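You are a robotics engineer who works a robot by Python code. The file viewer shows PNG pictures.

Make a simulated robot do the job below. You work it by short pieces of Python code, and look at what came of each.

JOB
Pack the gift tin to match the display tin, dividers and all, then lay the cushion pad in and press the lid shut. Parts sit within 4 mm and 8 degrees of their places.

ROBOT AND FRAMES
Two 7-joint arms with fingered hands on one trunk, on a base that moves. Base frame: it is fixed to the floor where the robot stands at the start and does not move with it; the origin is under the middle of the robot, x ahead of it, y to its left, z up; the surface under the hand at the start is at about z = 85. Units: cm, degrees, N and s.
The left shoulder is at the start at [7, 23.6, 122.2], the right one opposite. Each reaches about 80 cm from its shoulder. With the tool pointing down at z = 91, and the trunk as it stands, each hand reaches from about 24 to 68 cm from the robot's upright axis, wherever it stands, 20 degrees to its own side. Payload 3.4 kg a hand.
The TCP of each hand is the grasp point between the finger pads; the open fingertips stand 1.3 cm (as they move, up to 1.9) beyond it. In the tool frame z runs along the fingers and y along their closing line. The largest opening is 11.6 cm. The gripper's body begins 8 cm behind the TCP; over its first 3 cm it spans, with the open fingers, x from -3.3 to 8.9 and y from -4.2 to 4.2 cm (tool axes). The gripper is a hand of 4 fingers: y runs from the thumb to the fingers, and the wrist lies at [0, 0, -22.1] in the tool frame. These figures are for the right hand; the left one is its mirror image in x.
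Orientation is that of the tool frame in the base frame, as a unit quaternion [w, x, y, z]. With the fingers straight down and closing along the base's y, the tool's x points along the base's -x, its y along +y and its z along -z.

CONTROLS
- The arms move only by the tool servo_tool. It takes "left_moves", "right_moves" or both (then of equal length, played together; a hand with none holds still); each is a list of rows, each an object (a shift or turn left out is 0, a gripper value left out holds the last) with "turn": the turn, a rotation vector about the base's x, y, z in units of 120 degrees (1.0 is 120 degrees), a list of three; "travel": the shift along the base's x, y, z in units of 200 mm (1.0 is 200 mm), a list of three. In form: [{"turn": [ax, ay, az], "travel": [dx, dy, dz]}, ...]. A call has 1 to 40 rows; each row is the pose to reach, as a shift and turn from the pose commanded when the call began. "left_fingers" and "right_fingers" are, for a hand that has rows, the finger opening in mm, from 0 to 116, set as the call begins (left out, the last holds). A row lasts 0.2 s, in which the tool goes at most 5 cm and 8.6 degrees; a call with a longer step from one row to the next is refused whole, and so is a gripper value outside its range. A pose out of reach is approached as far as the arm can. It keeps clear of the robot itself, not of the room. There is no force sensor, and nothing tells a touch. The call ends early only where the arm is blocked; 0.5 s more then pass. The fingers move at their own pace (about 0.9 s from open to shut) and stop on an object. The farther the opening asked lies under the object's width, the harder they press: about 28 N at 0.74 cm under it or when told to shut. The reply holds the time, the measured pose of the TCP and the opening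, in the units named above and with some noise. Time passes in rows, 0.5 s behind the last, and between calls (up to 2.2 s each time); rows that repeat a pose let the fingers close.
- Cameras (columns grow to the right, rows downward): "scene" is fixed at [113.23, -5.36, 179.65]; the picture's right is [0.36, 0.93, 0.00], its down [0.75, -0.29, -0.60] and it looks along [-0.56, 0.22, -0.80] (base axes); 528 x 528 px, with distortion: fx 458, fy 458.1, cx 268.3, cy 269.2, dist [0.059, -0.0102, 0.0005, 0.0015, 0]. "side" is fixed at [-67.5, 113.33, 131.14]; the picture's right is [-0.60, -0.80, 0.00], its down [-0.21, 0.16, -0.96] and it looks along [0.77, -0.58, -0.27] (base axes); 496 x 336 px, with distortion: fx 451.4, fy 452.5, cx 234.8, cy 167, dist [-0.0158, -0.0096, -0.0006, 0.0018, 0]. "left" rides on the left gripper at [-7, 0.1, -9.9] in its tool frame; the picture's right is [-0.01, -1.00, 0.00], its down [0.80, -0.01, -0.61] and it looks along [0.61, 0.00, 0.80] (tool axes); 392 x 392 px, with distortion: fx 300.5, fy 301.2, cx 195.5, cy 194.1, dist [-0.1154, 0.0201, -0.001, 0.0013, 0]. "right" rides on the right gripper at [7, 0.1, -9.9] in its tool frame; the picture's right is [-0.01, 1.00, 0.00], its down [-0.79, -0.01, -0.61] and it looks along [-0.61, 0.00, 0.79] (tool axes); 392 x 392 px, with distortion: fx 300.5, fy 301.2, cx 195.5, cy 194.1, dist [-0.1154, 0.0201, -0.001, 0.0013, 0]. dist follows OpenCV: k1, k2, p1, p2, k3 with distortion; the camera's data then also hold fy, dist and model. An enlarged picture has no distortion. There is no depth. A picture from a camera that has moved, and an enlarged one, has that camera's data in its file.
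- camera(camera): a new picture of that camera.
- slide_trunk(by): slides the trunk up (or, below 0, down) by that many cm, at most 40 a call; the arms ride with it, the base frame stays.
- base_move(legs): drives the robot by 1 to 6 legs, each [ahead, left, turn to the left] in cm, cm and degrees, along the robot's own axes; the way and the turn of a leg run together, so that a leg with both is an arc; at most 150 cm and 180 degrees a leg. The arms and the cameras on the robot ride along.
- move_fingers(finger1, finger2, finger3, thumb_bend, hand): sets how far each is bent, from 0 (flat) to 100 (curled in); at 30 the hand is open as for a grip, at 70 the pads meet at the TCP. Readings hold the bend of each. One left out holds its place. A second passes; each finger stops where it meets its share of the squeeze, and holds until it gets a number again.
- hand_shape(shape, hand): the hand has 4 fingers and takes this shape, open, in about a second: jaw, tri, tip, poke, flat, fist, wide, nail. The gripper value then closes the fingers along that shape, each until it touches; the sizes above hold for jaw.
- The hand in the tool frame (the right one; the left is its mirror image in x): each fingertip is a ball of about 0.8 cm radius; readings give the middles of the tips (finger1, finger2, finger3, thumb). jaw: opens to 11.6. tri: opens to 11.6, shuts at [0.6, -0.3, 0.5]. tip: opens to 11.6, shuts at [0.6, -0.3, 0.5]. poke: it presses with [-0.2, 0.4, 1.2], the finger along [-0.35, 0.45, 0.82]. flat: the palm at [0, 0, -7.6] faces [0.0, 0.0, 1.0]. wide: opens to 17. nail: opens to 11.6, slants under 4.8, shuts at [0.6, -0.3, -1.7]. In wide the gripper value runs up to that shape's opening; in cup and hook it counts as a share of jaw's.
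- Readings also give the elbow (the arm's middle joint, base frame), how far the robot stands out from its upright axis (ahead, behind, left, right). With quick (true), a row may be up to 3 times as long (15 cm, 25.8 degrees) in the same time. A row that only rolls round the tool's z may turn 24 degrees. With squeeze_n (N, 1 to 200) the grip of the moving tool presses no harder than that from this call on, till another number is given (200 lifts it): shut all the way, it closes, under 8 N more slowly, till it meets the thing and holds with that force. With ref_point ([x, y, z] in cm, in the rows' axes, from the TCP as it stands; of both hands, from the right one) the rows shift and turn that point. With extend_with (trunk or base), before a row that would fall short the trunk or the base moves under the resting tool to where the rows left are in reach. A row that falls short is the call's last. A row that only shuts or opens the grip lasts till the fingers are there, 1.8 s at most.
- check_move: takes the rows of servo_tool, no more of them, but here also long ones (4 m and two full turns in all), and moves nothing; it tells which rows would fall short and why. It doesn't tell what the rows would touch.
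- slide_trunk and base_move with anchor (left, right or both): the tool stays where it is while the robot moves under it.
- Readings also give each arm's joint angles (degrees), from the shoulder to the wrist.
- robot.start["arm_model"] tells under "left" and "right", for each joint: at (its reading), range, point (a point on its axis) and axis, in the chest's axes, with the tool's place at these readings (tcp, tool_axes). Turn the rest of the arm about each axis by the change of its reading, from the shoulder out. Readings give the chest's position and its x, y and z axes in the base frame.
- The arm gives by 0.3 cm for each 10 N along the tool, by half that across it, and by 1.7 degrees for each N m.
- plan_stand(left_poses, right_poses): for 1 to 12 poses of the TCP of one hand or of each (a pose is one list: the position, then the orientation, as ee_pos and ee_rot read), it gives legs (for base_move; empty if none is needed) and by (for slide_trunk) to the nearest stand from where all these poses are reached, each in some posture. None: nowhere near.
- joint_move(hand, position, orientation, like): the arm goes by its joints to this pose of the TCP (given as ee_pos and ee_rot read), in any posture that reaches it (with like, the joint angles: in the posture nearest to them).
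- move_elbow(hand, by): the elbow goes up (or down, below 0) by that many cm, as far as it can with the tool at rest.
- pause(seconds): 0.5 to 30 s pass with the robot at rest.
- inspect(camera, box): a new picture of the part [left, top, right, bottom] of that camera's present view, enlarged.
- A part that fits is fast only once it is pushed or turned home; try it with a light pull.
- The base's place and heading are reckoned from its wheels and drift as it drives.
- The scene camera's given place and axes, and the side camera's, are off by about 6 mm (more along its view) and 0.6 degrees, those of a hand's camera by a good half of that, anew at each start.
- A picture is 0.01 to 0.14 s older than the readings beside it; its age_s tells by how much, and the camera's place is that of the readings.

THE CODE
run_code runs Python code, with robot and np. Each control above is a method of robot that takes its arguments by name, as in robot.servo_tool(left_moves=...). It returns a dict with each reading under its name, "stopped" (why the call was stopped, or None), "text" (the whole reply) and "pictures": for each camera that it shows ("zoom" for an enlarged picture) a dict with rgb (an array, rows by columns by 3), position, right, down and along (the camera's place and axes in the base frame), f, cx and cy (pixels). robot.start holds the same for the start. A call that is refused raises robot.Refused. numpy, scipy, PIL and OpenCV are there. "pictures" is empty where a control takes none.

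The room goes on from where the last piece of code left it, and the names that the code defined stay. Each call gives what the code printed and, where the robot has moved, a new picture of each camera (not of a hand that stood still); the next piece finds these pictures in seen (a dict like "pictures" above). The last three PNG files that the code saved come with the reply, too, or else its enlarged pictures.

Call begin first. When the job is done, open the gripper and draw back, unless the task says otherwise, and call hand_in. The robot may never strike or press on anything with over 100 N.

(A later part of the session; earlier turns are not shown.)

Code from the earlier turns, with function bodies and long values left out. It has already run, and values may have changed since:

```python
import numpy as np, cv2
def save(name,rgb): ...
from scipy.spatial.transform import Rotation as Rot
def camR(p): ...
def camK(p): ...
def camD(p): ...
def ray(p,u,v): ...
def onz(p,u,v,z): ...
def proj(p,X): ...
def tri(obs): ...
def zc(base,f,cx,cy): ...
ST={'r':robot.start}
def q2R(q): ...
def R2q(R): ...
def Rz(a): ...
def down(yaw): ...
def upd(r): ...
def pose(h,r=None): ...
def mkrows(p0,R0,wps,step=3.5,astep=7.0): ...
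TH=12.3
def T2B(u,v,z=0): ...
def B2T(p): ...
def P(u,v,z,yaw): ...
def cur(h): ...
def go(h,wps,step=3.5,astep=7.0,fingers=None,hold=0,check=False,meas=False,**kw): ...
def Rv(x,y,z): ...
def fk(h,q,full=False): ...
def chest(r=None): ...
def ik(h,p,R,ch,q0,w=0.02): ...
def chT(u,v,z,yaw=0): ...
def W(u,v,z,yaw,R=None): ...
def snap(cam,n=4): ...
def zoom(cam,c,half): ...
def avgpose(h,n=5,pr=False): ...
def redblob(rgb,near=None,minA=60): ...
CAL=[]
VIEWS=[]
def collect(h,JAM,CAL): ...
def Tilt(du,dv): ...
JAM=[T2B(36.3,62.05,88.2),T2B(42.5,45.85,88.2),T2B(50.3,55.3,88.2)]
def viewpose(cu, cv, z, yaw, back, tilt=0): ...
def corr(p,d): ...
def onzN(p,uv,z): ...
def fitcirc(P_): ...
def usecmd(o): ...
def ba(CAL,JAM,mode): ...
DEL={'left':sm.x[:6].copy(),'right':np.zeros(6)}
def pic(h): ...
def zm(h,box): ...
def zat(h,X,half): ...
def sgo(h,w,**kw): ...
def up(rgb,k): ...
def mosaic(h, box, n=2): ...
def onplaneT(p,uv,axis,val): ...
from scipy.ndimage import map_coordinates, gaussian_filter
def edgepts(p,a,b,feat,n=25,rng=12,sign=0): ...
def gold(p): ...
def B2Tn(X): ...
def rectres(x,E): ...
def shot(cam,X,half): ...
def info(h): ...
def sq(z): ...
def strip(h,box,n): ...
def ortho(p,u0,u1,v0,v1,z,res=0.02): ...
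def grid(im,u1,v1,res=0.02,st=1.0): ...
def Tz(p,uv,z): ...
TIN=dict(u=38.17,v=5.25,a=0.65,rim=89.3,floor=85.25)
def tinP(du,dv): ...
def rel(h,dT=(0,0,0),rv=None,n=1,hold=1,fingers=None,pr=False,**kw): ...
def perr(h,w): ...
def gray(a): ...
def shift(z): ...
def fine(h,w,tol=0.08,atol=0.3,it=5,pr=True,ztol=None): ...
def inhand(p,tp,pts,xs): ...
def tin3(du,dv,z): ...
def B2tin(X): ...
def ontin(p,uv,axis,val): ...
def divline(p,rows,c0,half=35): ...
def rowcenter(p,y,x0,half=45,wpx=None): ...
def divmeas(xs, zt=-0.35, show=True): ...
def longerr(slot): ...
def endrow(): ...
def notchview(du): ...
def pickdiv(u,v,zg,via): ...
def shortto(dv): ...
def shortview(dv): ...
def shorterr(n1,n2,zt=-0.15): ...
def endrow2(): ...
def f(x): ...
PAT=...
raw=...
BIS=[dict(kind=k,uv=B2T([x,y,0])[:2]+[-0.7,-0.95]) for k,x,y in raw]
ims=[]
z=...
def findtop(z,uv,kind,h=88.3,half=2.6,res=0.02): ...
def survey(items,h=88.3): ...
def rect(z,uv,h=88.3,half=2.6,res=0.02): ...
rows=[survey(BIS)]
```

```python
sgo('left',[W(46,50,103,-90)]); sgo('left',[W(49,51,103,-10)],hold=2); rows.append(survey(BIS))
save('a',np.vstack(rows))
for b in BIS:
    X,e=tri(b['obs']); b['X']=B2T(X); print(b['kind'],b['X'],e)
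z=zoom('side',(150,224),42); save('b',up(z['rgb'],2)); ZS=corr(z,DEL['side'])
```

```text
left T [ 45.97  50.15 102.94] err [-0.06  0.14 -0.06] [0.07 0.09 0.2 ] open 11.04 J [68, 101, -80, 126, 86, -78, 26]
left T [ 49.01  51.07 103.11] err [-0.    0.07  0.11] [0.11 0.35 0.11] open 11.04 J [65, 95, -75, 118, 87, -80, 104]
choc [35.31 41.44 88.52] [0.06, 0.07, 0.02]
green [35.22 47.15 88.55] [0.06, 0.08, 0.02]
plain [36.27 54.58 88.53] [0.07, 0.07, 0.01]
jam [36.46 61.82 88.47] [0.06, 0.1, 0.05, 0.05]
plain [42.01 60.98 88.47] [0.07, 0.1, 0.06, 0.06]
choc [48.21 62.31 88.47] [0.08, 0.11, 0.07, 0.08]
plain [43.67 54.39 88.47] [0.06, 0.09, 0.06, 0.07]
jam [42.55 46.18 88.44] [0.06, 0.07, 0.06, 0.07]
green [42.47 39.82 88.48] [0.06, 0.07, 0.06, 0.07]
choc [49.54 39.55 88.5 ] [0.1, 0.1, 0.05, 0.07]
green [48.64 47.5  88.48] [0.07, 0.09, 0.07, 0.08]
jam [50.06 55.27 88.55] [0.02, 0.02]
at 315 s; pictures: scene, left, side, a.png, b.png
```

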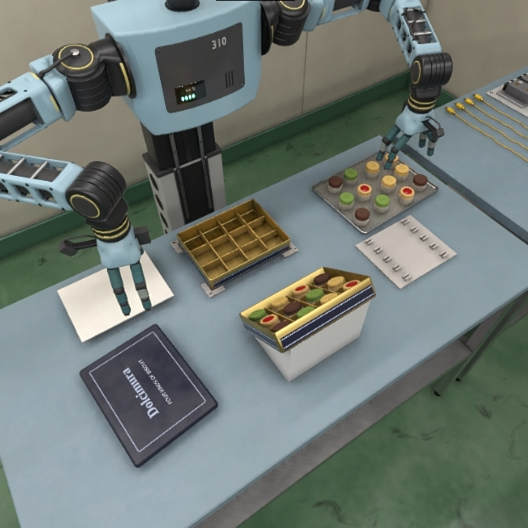

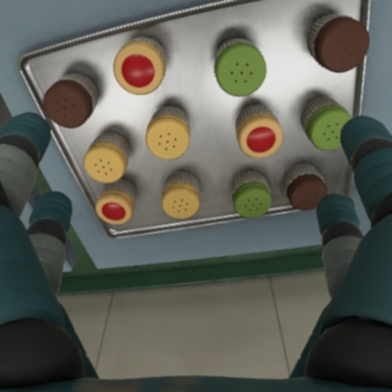

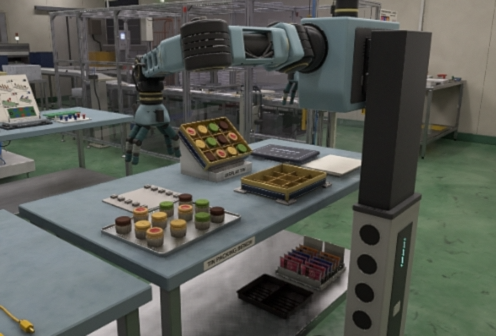

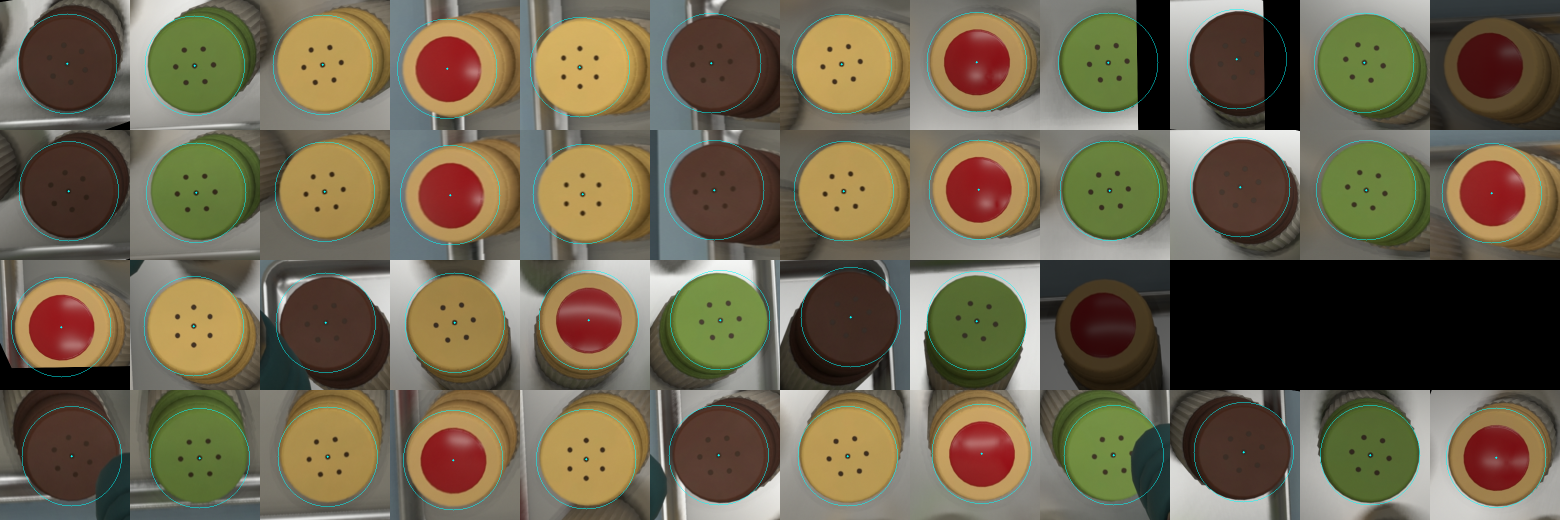

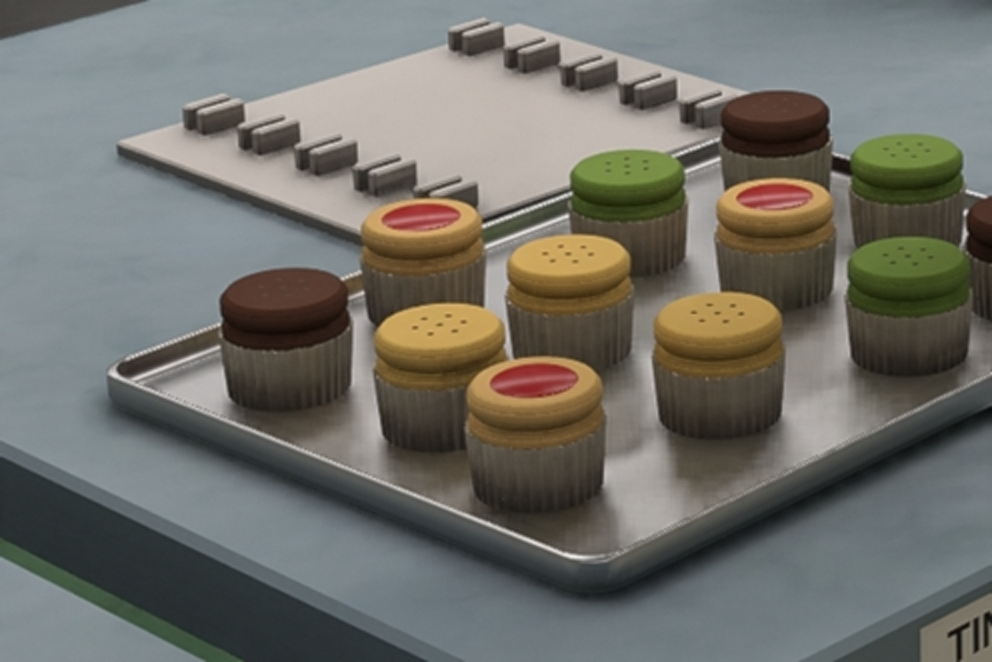

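```python
for b in BIS: b['uv']=b['X'][:2].copy()
def hexang(z,uv,h=88.5):
    im=rect(z,uv,h,1.2,0.02).astype(np.float32); g=np.log(im[...,0]+im[...,1]+5); g=cv2.GaussianBlur(g,(0,0),2)
    t=np.radians(np.arange(0,360,1.0)); best=None
    for du in np.arange(-.2,.21,.04):
      for dv in np.arange(-.2,.21,.04):
        r_=60-(du+0.76*np.cos(t))/0.02; c_=60-(dv+0.76*np.sin(t))/0.02; pr=map_coordinates(g,[r_,c_],order=1); F=(pr*np.exp(6j*t)).mean()
        if best is None or abs(F)>abs(best): best=F
    return np.degrees(np.angle(-best))/6
for b in BIS:
    b['hex']=None if b['kind']=='jam' else float(np.median([hexang(o[0],b['uv'])%60 for o in b['obs']])); print(b['kind'],b['uv'],b['hex'])
def tipsB(h,Pp,R,op):
    y=op/2+0.8; return Pp+R.apply([[sx*1.9,sy*y,0.5] for sx in (-1,1) for sy in (-1,1)])
def clearance(b,yaw,op=3.4):
    p,R=W(*b['uv'],88.65,yaw); tp=B2Tn(tipsB('left',p,R,op))[:,:2]
    o=[np.linalg.norm(tp-x['uv'],axis=1).min()-2.85 for x in BIS if x is not b and not x.get('done')]
    return min(o+[9])
def pickyaw(b,placeyaw,lo=-185,hi=-60):
    c=[]
    for y in np.arange(lo,hi,1.0):
        if b['hex'] is not None:
            a=(b['hex']+placeyaw-y-(90+TIN['a'])+30)%60-30
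            if abs(a)>0.6: continue
        c.append((min(clearance(b,y),0.8)-abs(y-placeyaw)*0.001,y,clearance(b,y)))
    return max(c)[1:]
b=BIS[9]; y,c=pickyaw(b,-179.35); print(y,c)
sgo('left',[W(49,44,100,-90)],fingers=34); sgo('left',[W(*b['uv'],92,y)],hold=2)
def overlay(p,tips=None):
    im=p['rgb'].copy(); tp,tR=pose('left')
    for t in (tips if tips is not None else ST['r']['left_fingertips']):
        X=tp+tR.apply(t); d=X-p['position']; L=np.linalg.norm(d); d/=L; a=np.cross(d,[0,0,1]); a/=np.linalg.norm(a); bb=np.cross(d,a)
        pts=proj(p,[X+0.8*(a*np.cos(k)+bb*np.sin(k)) for k in np.linspace(0,6.283,40)])
        for q in pts: cv2.circle(im,(int(round(q[0])),int(round(q[1]))),1,(255,0,0),-1)
    return im
M=mosaic('left',[96,80,296,260],2); save('a',overlay(M,[[sx*1.9,sy*(ST['r']['left_opening']/2+0.8),0.5] for sx in (-1,1) for sy in (-1,1)])); info('left')
```

```text
choc [35.31 41.44] 10.682094674923087
green [35.22 47.15] 33.04462822328772
plain [36.27 54.58] 37.25052638152407
jam [36.46 61.82] None
plain [42.01 60.98] 0.129366268148366
choc [48.21 62.31] 34.70243537424446
plain [43.67 54.39] 38.28889656064423
jam [42.55 46.18] None
green [42.47 39.82] 35.00779199642655
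choc [49.54 39.55] 45.028017792649834
green [48.64 47.5 ] 20.15236455705039
jam [50.06 55.27] None
-165.0 2.026112891776482
left T [49.12 43.95 99.93] err [ 0.13 -0.02 -0.07] [0.16 0.02 0.04] open 3.29 J [60, 87, -75, 124, 80, -78, 38]
left T [49.68 39.62 91.91] err [ 0.12  0.09 -0.09] [-0.25  0.06 -0.12] open 3.29 J [56, 75, -83, 119, 69, -71, -28]
jaw 3.29 [58.0, 58.0, 58.0, 59.0] [[-1.94, 2.52, 0.52], [1.89, 2.46, 0.46], [1.93, -2.5, 0.52], [-1.91, -2.51, 0.55]]
at 320 s; pictures: scene, left, side, a.png
```

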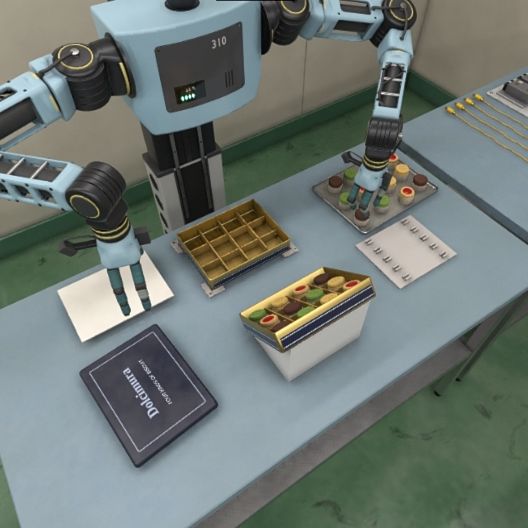

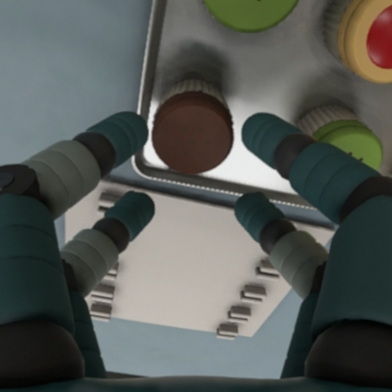

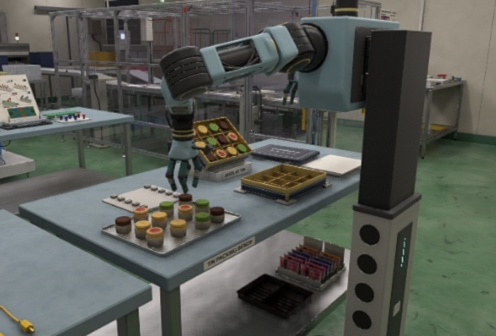

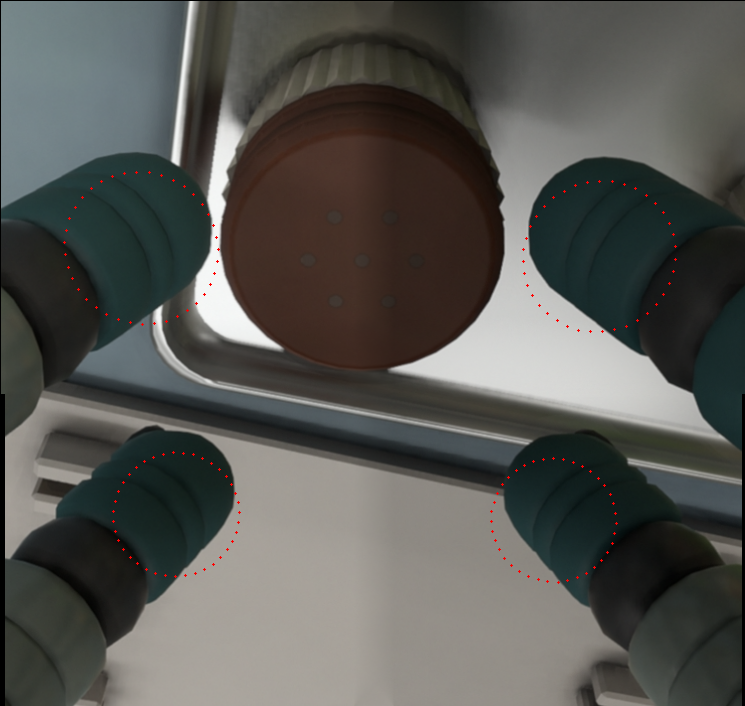

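```python
rel('left',(0,0,2),n=1)
sgo('left',[W(62,42.4,92,-170),W(62,42.4,87.8,-179.4)],hold=2)
fine('left',W(62,42.4,87.7,-179.4),tol=0.2,ztol=0.1)
z0=B2T(cur('left')[0])[2]-B2T(pose('left')[0])[2]; ims=[]; D=[]
for i in range(10):
    rel('left',(0,0,-0.15),hold=1); zc_=B2T(cur('left')[0])[2]; zm_=pose('left')[0][2]; D.append((zc_,zm_))
    print(round(zc_,2),zm_,round(zm_-zc_,2),ST['r']['left_opening'],np.array(ST['r']['left_fingertips'])[:,2].mean().round(2))
    ims.append(shot('side',T2B(62,42.4,86.3),14)['rgb'][::2,::2])
    if i>1 and zm_-zc_>-z0+0.3: break
rel('left',(0,0,3),n=2)
ims+=[ims[0]*0]*(10-len(ims)); save('a',np.vstack([np.hstack(ims[:5]),np.hstack(ims[5:])]))
```

```text
left T [62.05 42.54 87.73] err [ 0.02  0.15 -0.07] [ 0.08  0.35 -0.04] open 3.29 J [59, 54, -82, 81, 75, -70, -62]
fine 3 [-0.01  0.07  0.1 ] [-0.01 -0.11 -0.27]
87.57 87.43 -0.14 3.29 0.51
87.42 87.28 -0.14 3.29 0.51
87.27 87.17 -0.1 3.29 0.51
87.12 87.02 -0.1 3.29 0.51
86.97 86.97 -0.0 3.29 0.51
86.82 86.97 0.15 3.39 0.48
86.67 86.96 0.29 3.4 0.52
86.52 86.96 0.44 3.38 0.52
at 330 s; pictures: scene, left, side, a.png
```

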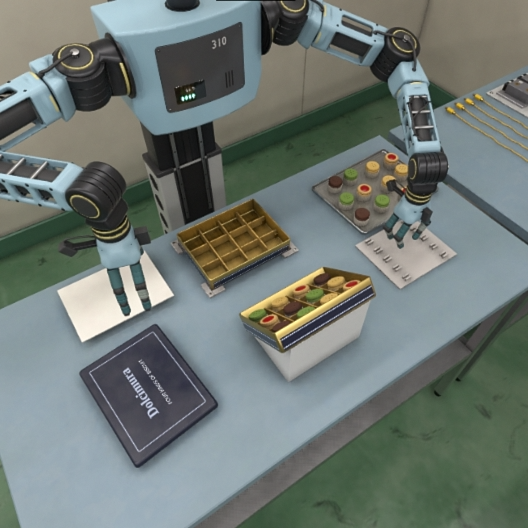

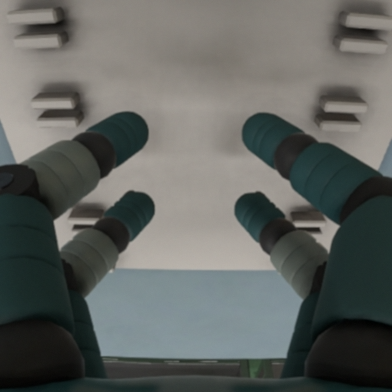

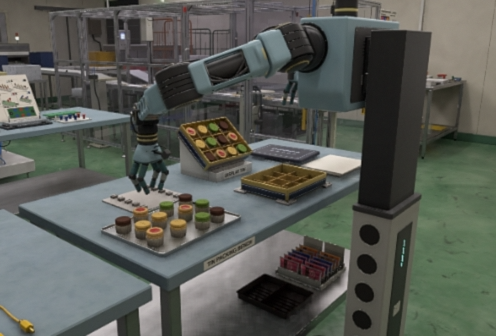

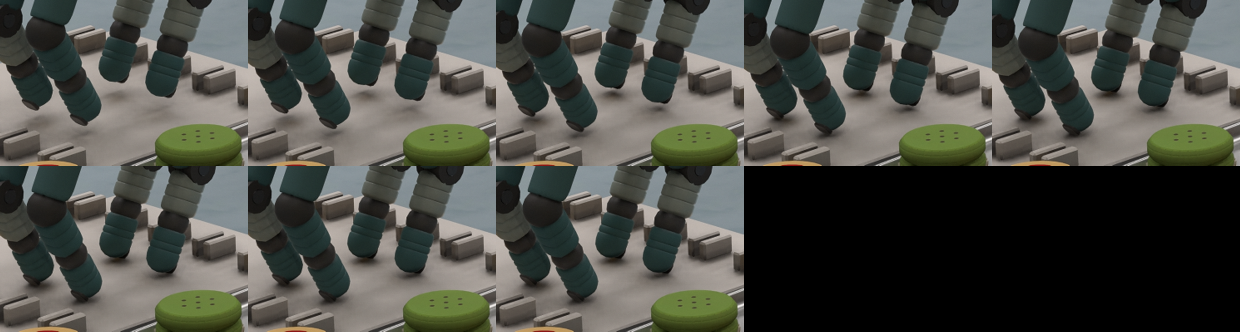

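```python
HB=88.5
def locate(b,h=HB):
    z=zat('left',T2B(*b['uv'],h),50); uv,sc,im=findtop(z,b['uv'],b['kind'],h); return uv,sc,im
def held(b,zt):
    # centre of the held biscuit's top: tool frame and bench frame
    tp,tR=pose('left'); X=B2T(tp+tR.apply([0,0,zt])); z=zat('left',T2B(*X),62); uv,sc,im=findtop(z,X[:2],b['kind'],X[2],half=2.4)
    if uv is None: return None,None,0,im
    return tR.inv().apply(T2B(*uv,X[2])-tp),uv,sc,im
def pick4(b,y,zg=89.0):
    w=W(*b['uv'],91.5,y); fine('left',w,tol=0.15,ztol=0.3,pr=False)
    uv,sc,im=locate(b); print('seen',uv,b['uv'],round(sc,2))
    if uv is not None and sc>0.5 and np.linalg.norm(uv-b['uv'])<0.5: b['uv']=(uv+b['uv'])/2
    rel('left',(0,0,zg+1.0-91.5),n=2); fine('left',W(*b['uv'],zg+1.0,y),tol=0.12,ztol=0.25,pr=False)
    rel('left',(0,0,-1.0),n=3); fine('left',W(*b['uv'],zg,y),tol=0.1,ztol=0.08)
    rel('left',fingers=15,hold=5,squeeze_n=5,pr=True); info('left'); b['zg']=pose('left')[0][2]; b['zt']=b['zg']-HB
    t0,_,sc,im0=held(b,b['zt']); rel('left',(0,0,1.0),n=3); t1,_,sc1,im1=held(b,b['zt']); print('held',t0,t1,sc,sc1); b['t']=t1
    return np.hstack([im0,im1])
sgo('left',[W(55,41,92.5,-170),W(*b['uv'],91.5,y)],hold=1)
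im=pick4(b,y); save('a',im)
save('b',up(shot('side',T2B(*b['uv'],89),18)['rgb'],2))
```

```text
left T [49.63 39.35 91.66] err [ 0.13 -0.18  0.16] [-0.14  0.08 -0.23] open 3.34 J [56, 75, -84, 119, 69, -71, -28]
seen [49.44 39.47] [49.54 39.55] 1.53
fine 4 [0.05 0.01 0.02] [-0.12  0.11 -0.23]
left T [49.54 39.52 89.01] meas-cmd [ 0.05 -0.08 -0.08] [-0.14  0.08 -0.23] open 2.04
jaw 2.04 [63.0, 63.0, 64.0, 63.0] [[-1.86, 1.86, 0.42], [1.92, 1.71, 0.36], [1.88, -1.75, 0.36], [-1.99, -1.79, 0.49]]
held [ 1.36 -0.39  0.51] [ 1.47 -1.02  0.5 ] 0.38429183 0.75493336
at 339 s; pictures: scene, left, side, a.png, b.png
```

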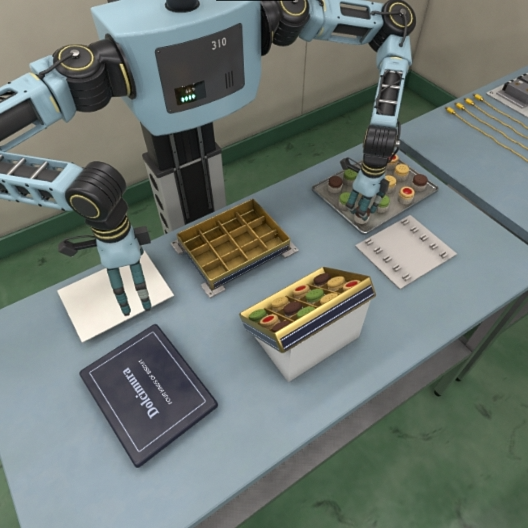

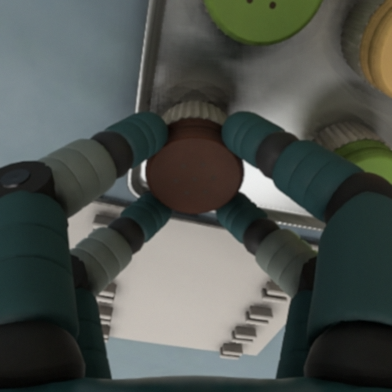

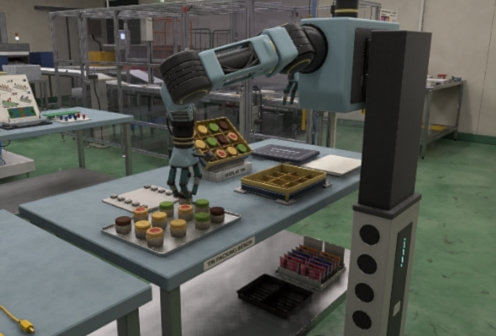

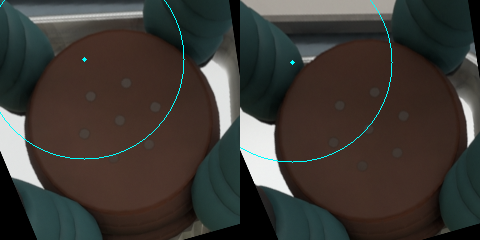

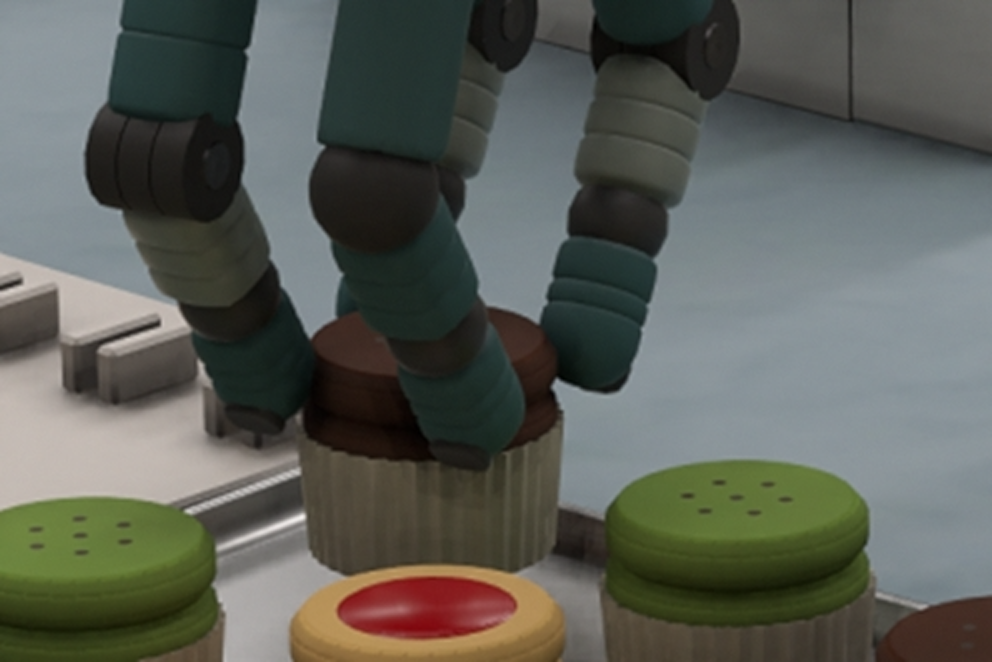

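```python
def findtop(z,uv,kind,h=88.3,half=2.6,res=0.02):
    im=rect(z,uv,h,half,res); a=im.astype(np.float32); n=im.shape[0]
    if kind=='jam':
        bl=[b for b in redblob(im,minA=0.7*np.pi*(1.3/res)**2) if b[4]>0.9]
        if not bl: return None,0,im
        pts=bl[0][3]; hull=cv2.convexHull(pts.astype(np.int32)); mk=np.zeros((n,n),np.uint8); cv2.fillConvexPoly(mk,hull,1)
        pts=cv2.findContours(mk,cv2.RETR_EXTERNAL,cv2.CHAIN_APPROX_NONE)[0][0][:,0].astype(float)
        c,rad=fitcirc(pts); sc=1.0 if abs(rad*res-1.31)<0.1 else 0; findtop.rad=rad*res/1.31
    else:
        g={'choc':np.log((a[...,0]+5)/(a[...,1]+5)),'green':np.log(a[...,1]+5),'plain':np.log(a[...,0]+5)}[kind]; cl=0.06 if kind=='choc' else 0.3
        d=cv2.GaussianBlur(g,(0,0),0.16/res)-cv2.GaussianBlur(g,(0,0),0.06/res); d=np.clip(d,-cl,cl)
        best=(-1,None); m0=int((half-1.0)/res)
        for ang in np.arange(0,60,2):
            st=[d]+[cv2.warpAffine(d,np.float32([[1,0,-0.76/res*np.cos(t)],[0,1,-0.76/res*np.sin(t)]]),(n,n)) for t in np.radians(ang+60*np.arange(6))]
            st=np.array(st); m=st.min(0)+st.mean(0); m[:m0]=m[-m0:]=-1; m[:,:m0]=m[:,-m0:]=-1
            m=cv2.GaussianBlur(m,(0,0),1.5); k=np.unravel_index(m.argmax(),m.shape)
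            if m[k]>best[0]: best=(m[k],k)
        c=np.array([best[1][1],best[1][0]],float); sc=best[0]/cl
    out=np.array([uv[0]+half-c[1]*res,uv[1]+half-c[0]*res]); im=im.copy()
    cv2.circle(im,(int(c[0]),int(c[1])),int(2.0/res),(0,255,255),1); cv2.circle(im,(int(c[0]),int(c[1])),2,(0,255,255),-1)
    return out,sc,im
ims=[]
t,uv,sc,im=held(b,b['zt']); print(t,sc); ims.append(im)
upd(robot.pause(seconds=3)); t,uv,sc,im=held(b,b['zt']); print(t,sc); ims.append(im)
rel('left',(0,0,1.0),n=2); t,uv,sc,im=held(b,b['zt']); print(t,sc); ims.append(im); info('left')
save('a',up(np.hstack(ims),2))
```

```text
[-0.2   0.11  0.51] 1.9710261
[-0.18  0.14  0.51] 1.9725904
[ 0.06 -0.15  0.51] 1.9854237
jaw 2.07 [63.0, 63.0, 64.0, 63.0] [[-1.86, 1.86, 0.42], [1.92, 1.77, 0.46], [1.88, -1.75, 0.36], [-1.98, -1.71, 0.34]]
at 343 s; pictures: scene, left, side, a.png
```

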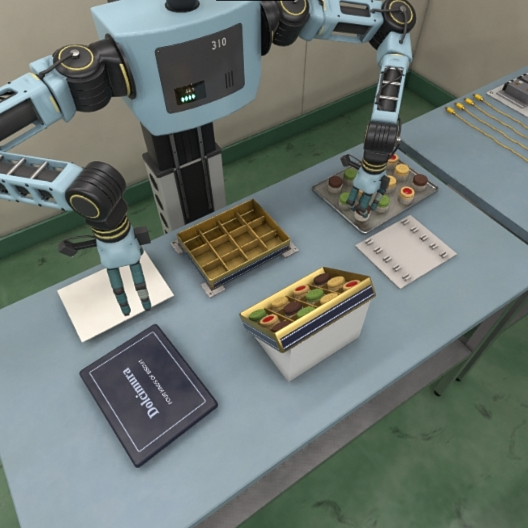

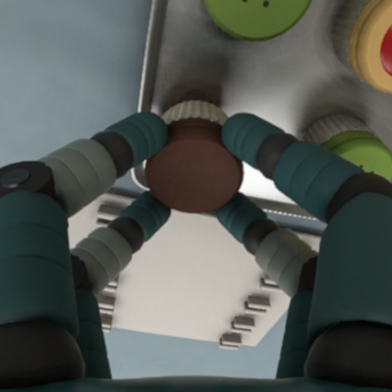

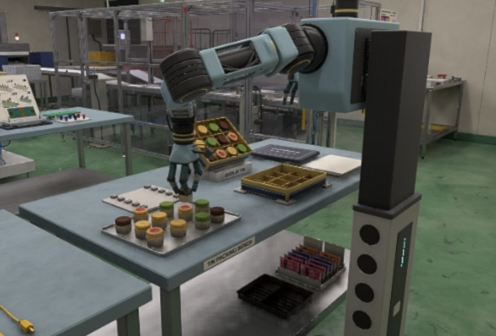

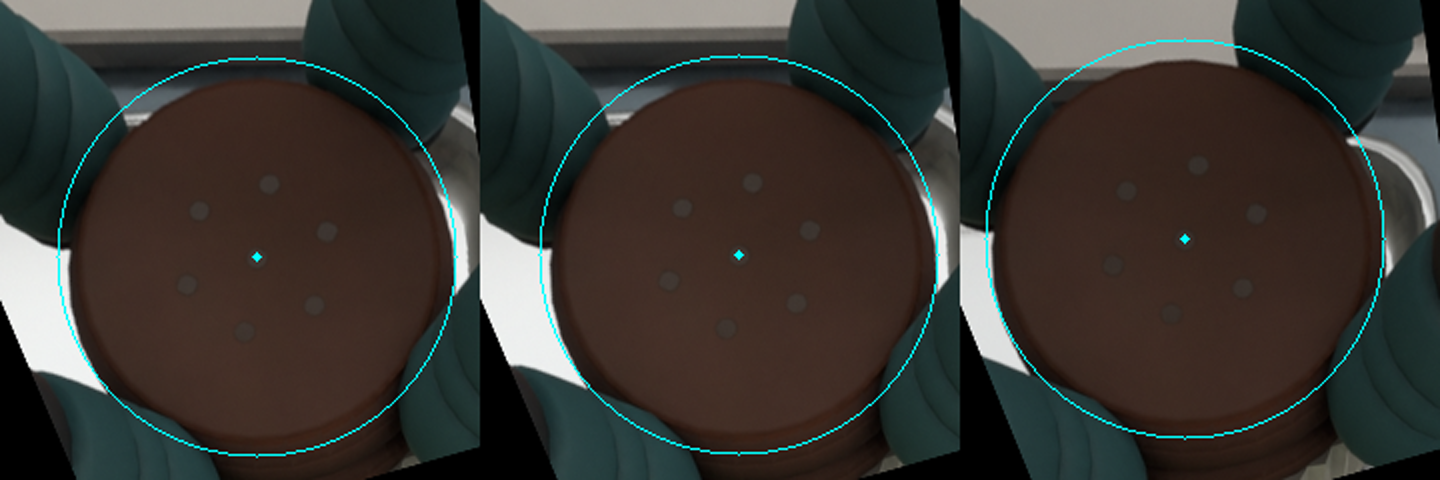

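```python
A=np.array([np.r_[tR.inv().apply(np.array(p['position'])-tp),tR.inv().apply(p['along']),tR.inv().apply(p['right'])] for h,p,tp,tR in VIEWS])
print(A[:8]); print(np.round(A.mean(0),4).tolist(),np.round(A.std(0),4).tolist())
p=robot.camera(camera='left')['pictures']['left']; tp,tR=pose('left'); print(tR.inv().apply(np.array(p['position'])-tp))
```

```text
[[-7.08 -0.04 -9.72  0.61 -0.01  0.79 -0.01 -1.    0.  ]
 [-6.88  0.05 -9.76  0.61 -0.01  0.79 -0.01 -1.   -0.  ]
 [-7.09 -0.1  -9.72  0.61 -0.01  0.8  -0.01 -1.   -0.  ]
 [-6.92  0.02 -9.8   0.61 -0.01  0.79 -0.01 -1.    0.  ]
 [-7.02 -0.18 -9.61  0.6  -0.01  0.8  -0.01 -1.   -0.  ]
 [-6.93  0.13 -9.98  0.61 -0.01  0.8  -0.01 -1.   -0.  ]
 [-7.07  0.16 -9.84  0.61 -0.01  0.8  -0.01 -1.    0.  ]
 [-6.9   0.12 -9.63  0.61 -0.01  0.79 -0.01 -1.    0.  ]]
[-7.0201, -0.0025, -9.7836, 0.6066, -0.0054, 0.795, -0.009, -1.0, 0.0001] [0.1097, 0.0847, 0.1, 0.0013, 0.0012, 0.001, 0.0014, 0.0, 0.0011]
[-7.04 -0.15 -9.89]
at 343 s; pictures: none, as the robot has not moved
```

```python
seenk=set(); Bq=[]
for o in CAL:
    k=tuple(o['tp'])
    if k in seenk: continue
    seenk.add(k); cp,cR=o['cmd']
    Bq.append(np.r_[np.array(o['z']['position'])-cp-cR.apply([-7,0.1,-9.9]),o['tp']-cp])
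Bq=np.array(Bq); print(Bq); print(Bq.mean(0),Bq.std(0)); print([np.corrcoef(Bq[:,i],Bq[:,i+3])[0,1].round(2) for i in range(3)])
def usemode(o,mode):
    z=dict(o['z']); cp,cR=o['cmd']
    if mode=='cmd': z['position']=cp+cR.apply([-7,0.1,-9.9])
    if mode=='tcp': z['position']=o['tp']+o['tR'].apply([-7,0.1,-9.9])
    if mode=='avg': z['position']=(np.array(z['position'])+o['tp']+o['tR'].apply([-7,0.1,-9.9]))/2
    return z
for m in ['pic','cmd','tcp','avg']:
    C2=[dict(o,z=usemode(o,m)) for o in CAL]; print(m); ba(C2,JAM,'m')
```

```text
[[ 0.04  0.23 -0.35  0.07  0.38 -0.16]
 [ 0.03  0.25 -0.13  0.11  0.16  0.02]
 [-0.08  0.23 -0.23  0.15  0.22 -0.04]
 [ 0.02  0.26 -0.06 -0.02  0.15  0.05]
 [-0.14  0.36 -0.41  0.06  0.22 -0.1 ]
 [ 0.18  0.1  -0.09  0.19  0.09 -0.13]
 [ 0.15  0.22 -0.11  0.08  0.06 -0.03]
 [ 0.02  0.08 -0.05  0.14  0.04  0.21]
 [-0.15  0.16 -0.16 -0.    0.26 -0.19]
 [ 0.16  0.08 -0.13  0.24  0.17 -0.08]
 [-0.05  0.25 -0.07  0.14  0.18 -0.01]
 [ 0.04  0.09 -0.13  0.24  0.23  0.12]
 [ 0.1   0.31 -0.1   0.26  0.13 -0.04]
 [-0.26  0.24 -0.16 -0.16  0.09  0.07]
 [ 0.05  0.18 -0.09  0.05  0.31 -0.02]
 [ 0.02  0.4   0.01  0.11  0.32  0.06]
 [ 0.03  0.3  -0.2   0.04  0.47 -0.01]
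 [ 0.14  0.08 -0.09  0.19  0.09  0.09]]
[ 0.02  0.21 -0.14  0.11  0.2  -0.01] [0.11 0.1  0.1  0.1  0.11 0.1 ]
[np.float64(0.7), np.float64(0.4), np.float64(0.52)]
pic
m d [-0.32  0.06 -0.39  0.04 -0.14  0.57] rms 0.05258252903814552 max 0.16943133476531713 [array([36.46, 61.82, 88.5 ]), array([42.53, 46.16, 88.41]), array([50.03, 55.36, 88.46])]
  sd [0.14 0.14 0.13 0.07 0.09 0.08 0.03 0.03 0.08 0.03 0.02 0.09 0.03 0.04 0.09]
cmd
m d [-0.52  0.65 -0.2  -0.24 -0.28  0.41] rms 0.07560505918888011 max 0.19243448395218188 [array([36.35, 61.65, 88.6 ]), array([42.48, 45.92, 88.53]), array([50.02, 55.25, 88.45])]
  sd [0.2  0.21 0.18 0.1  0.12 0.11 0.04 0.04 0.11 0.04 0.03 0.13 0.04 0.05 0.13]
tcp
m d [-0.27  0.13 -0.29  0.05  0.03  0.36] rms 0.061913793487754616 max 0.14818235315738404 [array([36.57, 61.78, 88.91]), array([42.62, 46.15, 88.9 ]), array([50.1 , 55.3 , 88.97])]
  sd [0.17 0.17 0.15 0.08 0.1  0.09 0.04 0.03 0.09 0.03 0.03 0.1  0.03 0.04 0.11]
avg
m d [-0.3   0.09 -0.34  0.04 -0.06  0.47] rms 0.04295034938389384 max 0.11130289205626598 [array([36.51, 61.8 , 88.7 ]), array([42.58, 46.16, 88.65]), array([50.07, 55.33, 88.71])]
  sd [0.12 0.12 0.11 0.05 0.07 0.06 0.02 0.02 0.06 0.02 0.02 0.07 0.02 0.03 0.08]
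at 343 s; pictures: none, as the robot has not moved
```

```python
MOUNT={}
al=A[:,3:6].mean(0); rt=A[:,6:9].mean(0); al/=np.linalg.norm(al); rt-=al*(rt@al); rt/=np.linalg.norm(rt)
MOUNT['left']=(np.array([-7,0.1,-9.9]),np.array([rt,np.cross(al,rt),al]).T)
BIAS={'left':np.array([0.09,0,0.13])}
def picpose(h):
    p=robot.camera(camera=h)['pictures'][h]; R=Rot.from_matrix(camR(p).T@MOUNT[h][1].T); return np.array(p['position'])-R.apply(MOUNT[h][0]),R
def est(h):
    a,Ra=pose(h); c,Rc=picpose(h); return (a-BIAS[h]+c)/2,Rot.from_quat([Ra.as_quat(),Rc.as_quat()]).mean()
def perr(h,w):
    p,R=est(h) if h in MOUNT else pose(h); return B2T(p-w[0]),B2T(np.degrees((R*w[1].inv()).as_rotvec()))
def held(b,t0):
    tp,tR=picpose('left'); X=B2T(tp+tR.apply(t0)); z=zat('left',T2B(*X),62); uv,sc,im=findtop(z,X[:2],b['kind'],X[2],half=2.4)
    if uv is None: return None,None,0,im
    return tR.inv().apply(T2B(*uv,X[2])-tp),uv,sc,im
b['zt']=89.0-0.13-HB
print(held(b,[0,0,b['zt']])[::2])
def cellP(r,c,yaw):
    bias=0.1*np.clip(-(yaw+90)/90,0,1)
    return np.array(tinP(r*5.93,c*5.935+bias))
rel('left',(0,0,5),n=3)
cu=cellP(0,-.5,-179.35)
sgo('left',[W(44,22,96.5,-179.35),W(*cu,95,-179.35)],step=3,hold=1)
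t,uv,sc,im=held(b,[0,0,b['zt']]); print(t,sc)
rel('left',(0,0,-3.2),n=3)
R=down(TH-179.35); tgt=T2B(*cu,0)-R.apply([t[0],t[1],0]); tgt[2]=91.7
fine('left',(tgt,R),tol=0.08)
M=mosaic('left',[86,30,306,270],2); save('a',M['rgb'])
```

```text
(array([0.02, 0.07, 0.37]), np.float32(1.9693806))
left T [37.95  2.23 94.75] err [-0.22 -0.21 -0.25] [ 0.01 -0.11  0.02] open 2.14 J [57, 6, -92, 110, 57, -97, 14]
[0.04 0.04 0.37] 1.9826684
fine 4 [ 0.    0.05 -0.03] [ 0.02 -0.15  0.09]
at 351 s; pictures: scene, left, side, a.png
```

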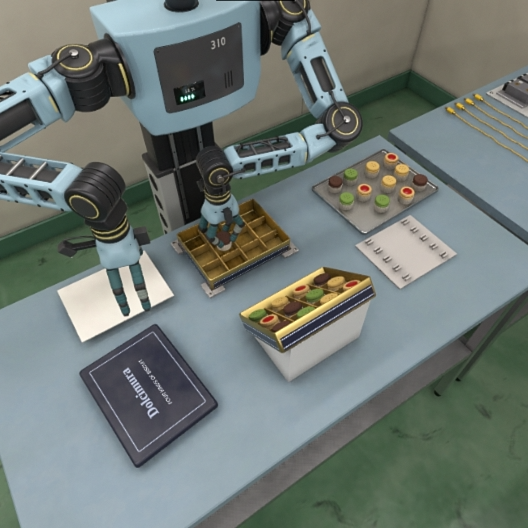

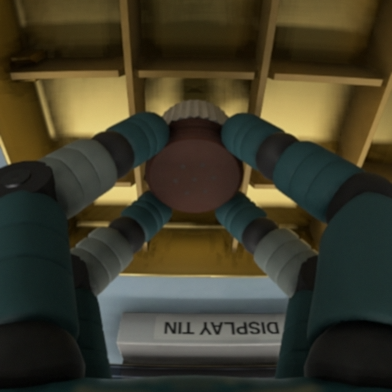

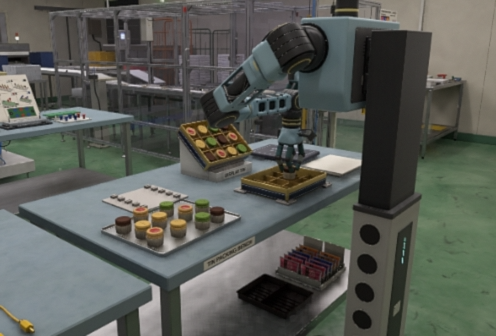

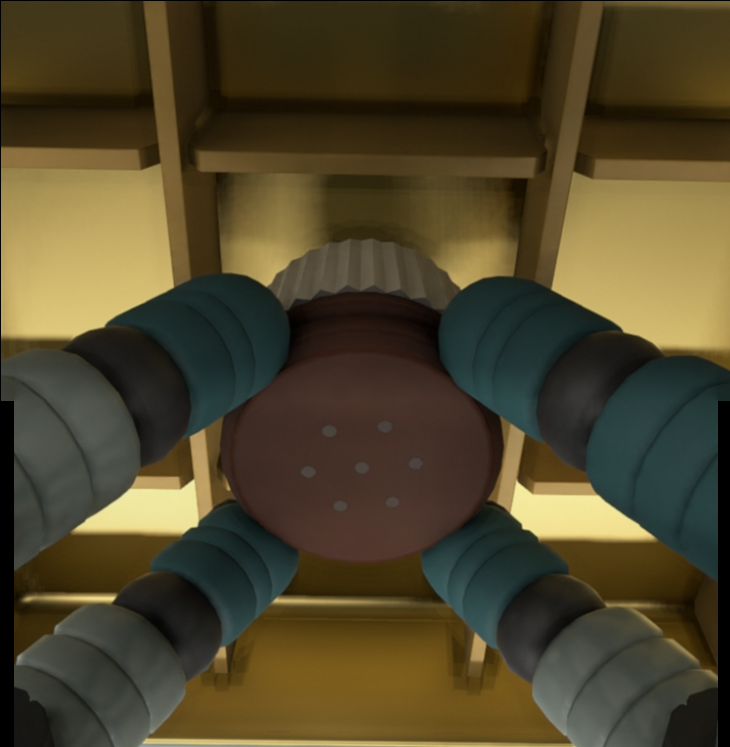

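```python
print(ontin(M,(171,160),2,87.7),ontin(M,(564,168),2,87.7),ontin(M,(367,165),2,87.7),'biscuit',ontin(M,(362,467),2,picpose('left')[0][2]-b['zt']))
rel('left',(0,0,-2.0),n=3); tgt[2]=89.7; fine('left',(tgt,R),tol=0.09,ztol=0.2)
rel('left',(0,0,-0.7),n=3); tgt[2]=89.0; fine('left',(tgt,R),tol=0.12,ztol=0.08,it=3)
t0,uv,sc,im0=held(b,[0,0,b['zt']]); print(t0)
rel('left',fingers=29,hold=4,pr=True); info('left')
t1,uv,sc,im1=held(b,[0,0,b['zt']]); print(t1)
rel('left',(0,0,1.5),n=3); rel('left',(0,0,3),n=2)
save('a',np.hstack([im0,im1]))
M=mosaic('left',[86,0,306,240],2); save('b',M['rgb'])
Z1=mosaic('scene',[168,190,304,300],2); save('c',Z1['rgb'])
```

```text
[-3.08 -5.66 87.7 ] [-3.07  0.19 87.7 ] [-3.06 -2.75 87.7 ] biscuit [-0.01 -2.76 91.17]
fine 0 [ 0.07 -0.07 -0.04] [ 0.05 -0.12  0.05]
fine 0 [-0.03 -0.01 -0.03] [ 0.06 -0.13  0.05]
[-0.    0.02  0.37]
left T [38.22  2.44 89.13] meas-cmd [-0.03  0.06  0.01] [ 0.01 -0.11  0.02] open 2.87
jaw 2.87 [60.0, 60.0, 60.0, 60.0] [[-1.96, 2.37, 0.52], [1.94, 2.19, 0.5], [1.87, -2.17, 0.48], [-1.93, -2.35, 0.46]]
[-0.06  0.02  0.37]
at 357 s; pictures: scene, left, side, a.png, b.png, c.png
```

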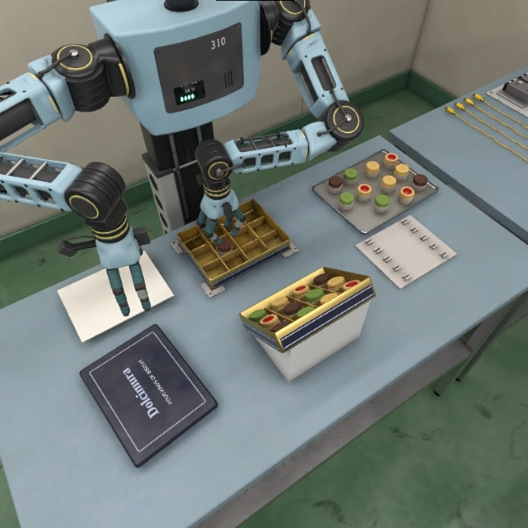

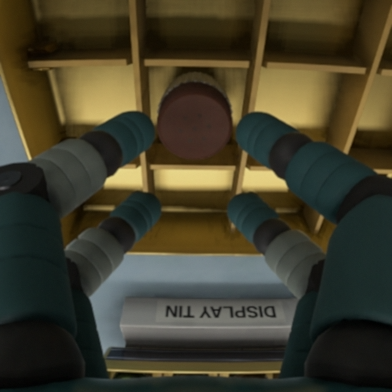

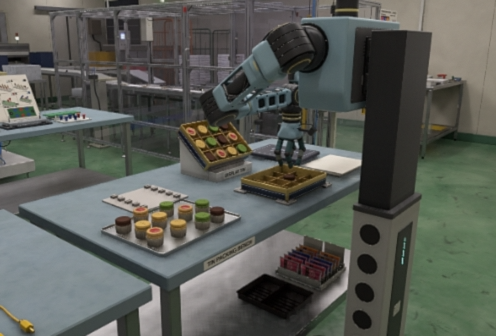

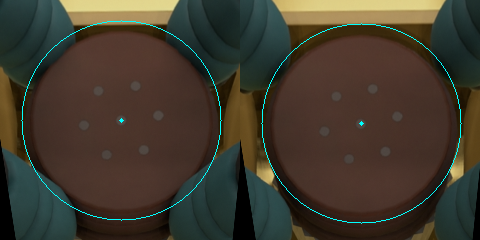

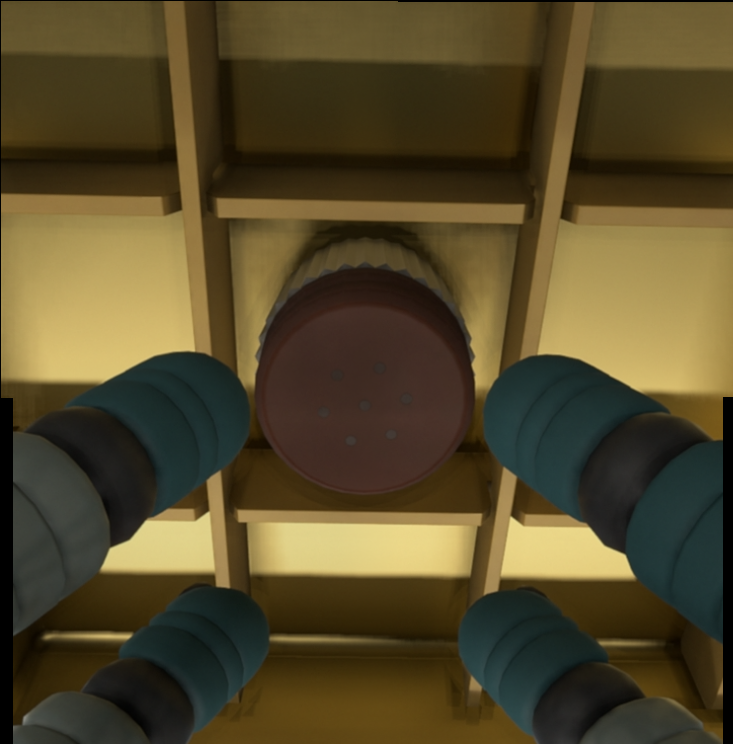

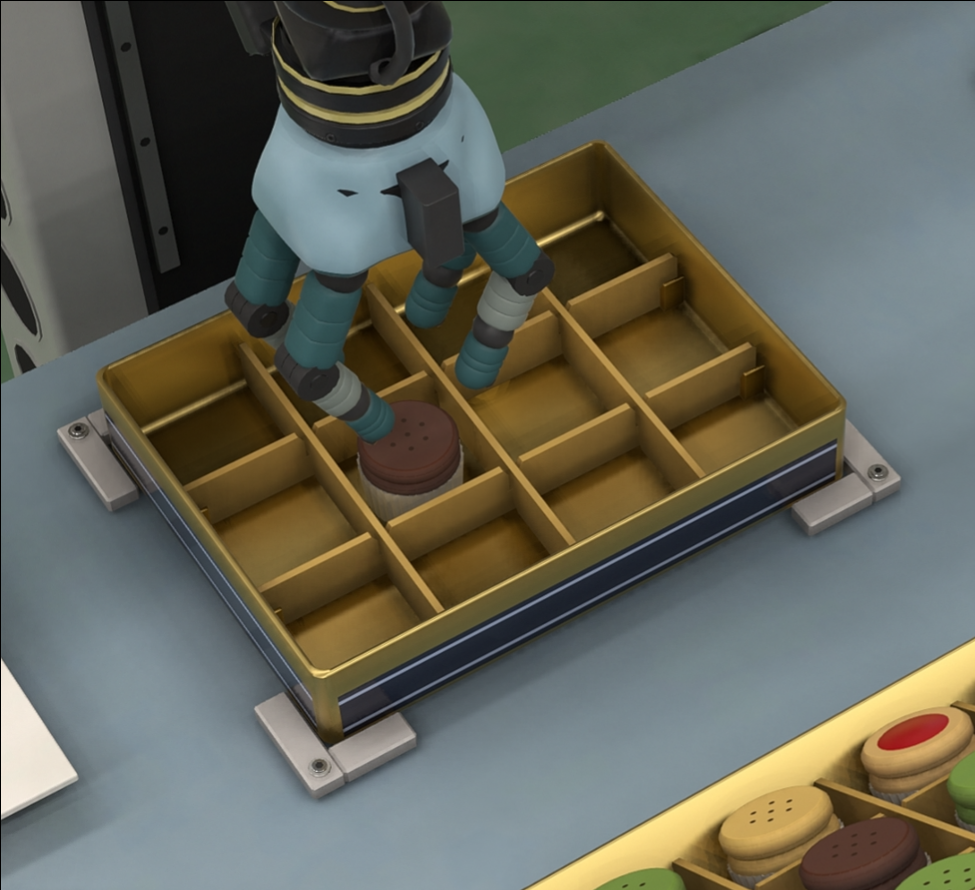

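```python
print(ontin(M,(193,205),2,87.7),ontin(M,(550,213),2,87.7),ontin(M,(370,210),2,87.7),ontin(M,(363,518),2,87.7),'biscuit',ontin(M,(364,405),2,88.5))
b['done']=(0,-.5)
def tcpz(): return est('left')[0][2]
def fetch4(b,placeyaw):
    y,c=pickyaw(b,placeyaw); print('pick yaw',y,'clear',round(c,2)); assert c>0.25
    here=B2T(cur('left')[0])
    sgo('left',[(T2B(here[0],here[1],max(here[2],95)),None),W(46,26,96,(y+placeyaw)/2),W(*b['uv'],95,y),W(*b['uv'],91.5,y)],fingers=34,step=4,hold=1)
    fine('left',W(*b['uv'],91.5,y),tol=0.15,ztol=0.3,pr=False)
    uv,sc,im=locate(b); print('seen',uv,b['uv'],round(sc,2))
    if uv is not None and sc>0.5:
        assert np.linalg.norm(uv-b['uv'])<0.5; b['uv']=(uv+b['uv'])/2
    zg=88.85
    rel('left',(0,0,zg+1.0-91.5),n=2); fine('left',W(*b['uv'],zg+1.0,y),tol=0.12,ztol=0.25,pr=False)
    rel('left',(0,0,-1.0),n=3); fine('left',W(*b['uv'],zg,y),tol=0.12,ztol=0.08)
    rel('left',fingers=15,hold=5,squeeze_n=5); b['zt']=tcpz()-HB
    t0,_,sc,im0=held(b,[0,0,b['zt']]); rel('left',(0,0,1.0),n=3); t1,_,sc1,im1=held(b,[0,0,b['zt']]); print('held',t0,t1,round(sc1,2),ST['r']['left_opening'])
    assert sc1>0.5 and np.linalg.norm(t1-t0)<0.25
    rel('left',(0,0,5.5),n=3)
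def put4(b,r,c,yaw,inward=(0,0)):
    assert PAT[(r,c)]==b['kind']
    cu=cellP(r,c,yaw)+inward; R=down(TH+yaw)
    sgo('left',[W(46,24,96,yaw),W(*cu,95,yaw)],step=3.5,hold=1)
    t,uv,sc,im=held(b,[0,0,b['zt']]); print('in hand',t,round(sc,2)); assert sc>0.5 and np.linalg.norm(t[:2])<0.35
    tgt=T2B(*cu,0)-R.apply([t[0],t[1],0]); zp=HB+b['zt']+0.12
    rel('left',(0,0,-3.2),n=3); tgt[2]=91.8; fine('left',(tgt,R),tol=0.12,ztol=0.3,pr=False)
    rel('left',(0,0,-1.1),n=2); tgt[2]=90.7; fine('left',(tgt,R),tol=0.07,ztol=0.2)
    rel('left',(0,0,zp-90.7),n=5); tgt[2]=zp; print('at floor',perr('left',(tgt,R))[0]); fine('left',(tgt,R),tol=0.13,ztol=0.1,it=2,pr=False)
    t0,uv,sc,im0=held(b,[0,0,b['zt']])
    rel('left',fingers=29,hold=4); t1,uv1,sc,im1=held(b,[0,0,b['zt']]); print('release',t0,t1,ST['r']['left_opening'])
    rel('left',(0,0,1.5),n=3); rel('left',(0,0,3.5),n=2)
    b['done']=(r,c); b['uv']=cu.copy(); uv,sc,im=locate(b); print('placed err',uv-cellP(r,c,yaw),round(sc,2)); b['uv']=uv
    M=mosaic('left',[86,0,306,240],2); save('b',M['rgb']); return M
b=BIS[8]; fetch4(b,-179.35); M=put4(b,0,.5,-179.35)
```

```text
[-3.06 -5.75 87.7 ] [-3.05  0.1  87.7 ] [-3.04 -2.86 87.7 ] [ 2.96 -2.88 87.7 ] biscuit [ 0.05 -2.9  88.5 ]
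pick yaw -175.0 clear 1.18
left T [42.27 40.05 91.65] err [-0.24  0.18  0.15] [-0.03  0.23 -0.16] open 3.28 J [51, 87, -86, 133, 63, -66, -33]
seen [42.49 39.8 ] [42.47 39.82] 1.88
fine 0 [-0.05  0.01  0.03] [ 0.14 -0.09 -0.22]
held [ 0.01 -0.06  0.37] [ 0.01 -0.06  0.37] 1.66 2.26
left T [38.44  8.11 94.97] err [ 0.34 -0.14 -0.03] [0.   0.   0.02] open 2.13 J [57, 18, -91, 122, 57, -96, 13]
in hand [-0.02 -0.02  0.37] 1.57
fine 1 [ 0.01  0.06 -0.01] [-0.01  0.09  0.05]
at floor [0.11 0.01 0.13]
release [-0.02 -0.02  0.37] [-0.14 -0.02  0.37] 3.0
placed err [0.18 0.12] 1.92
at 381 s; pictures: scene, left, side, b.png
```

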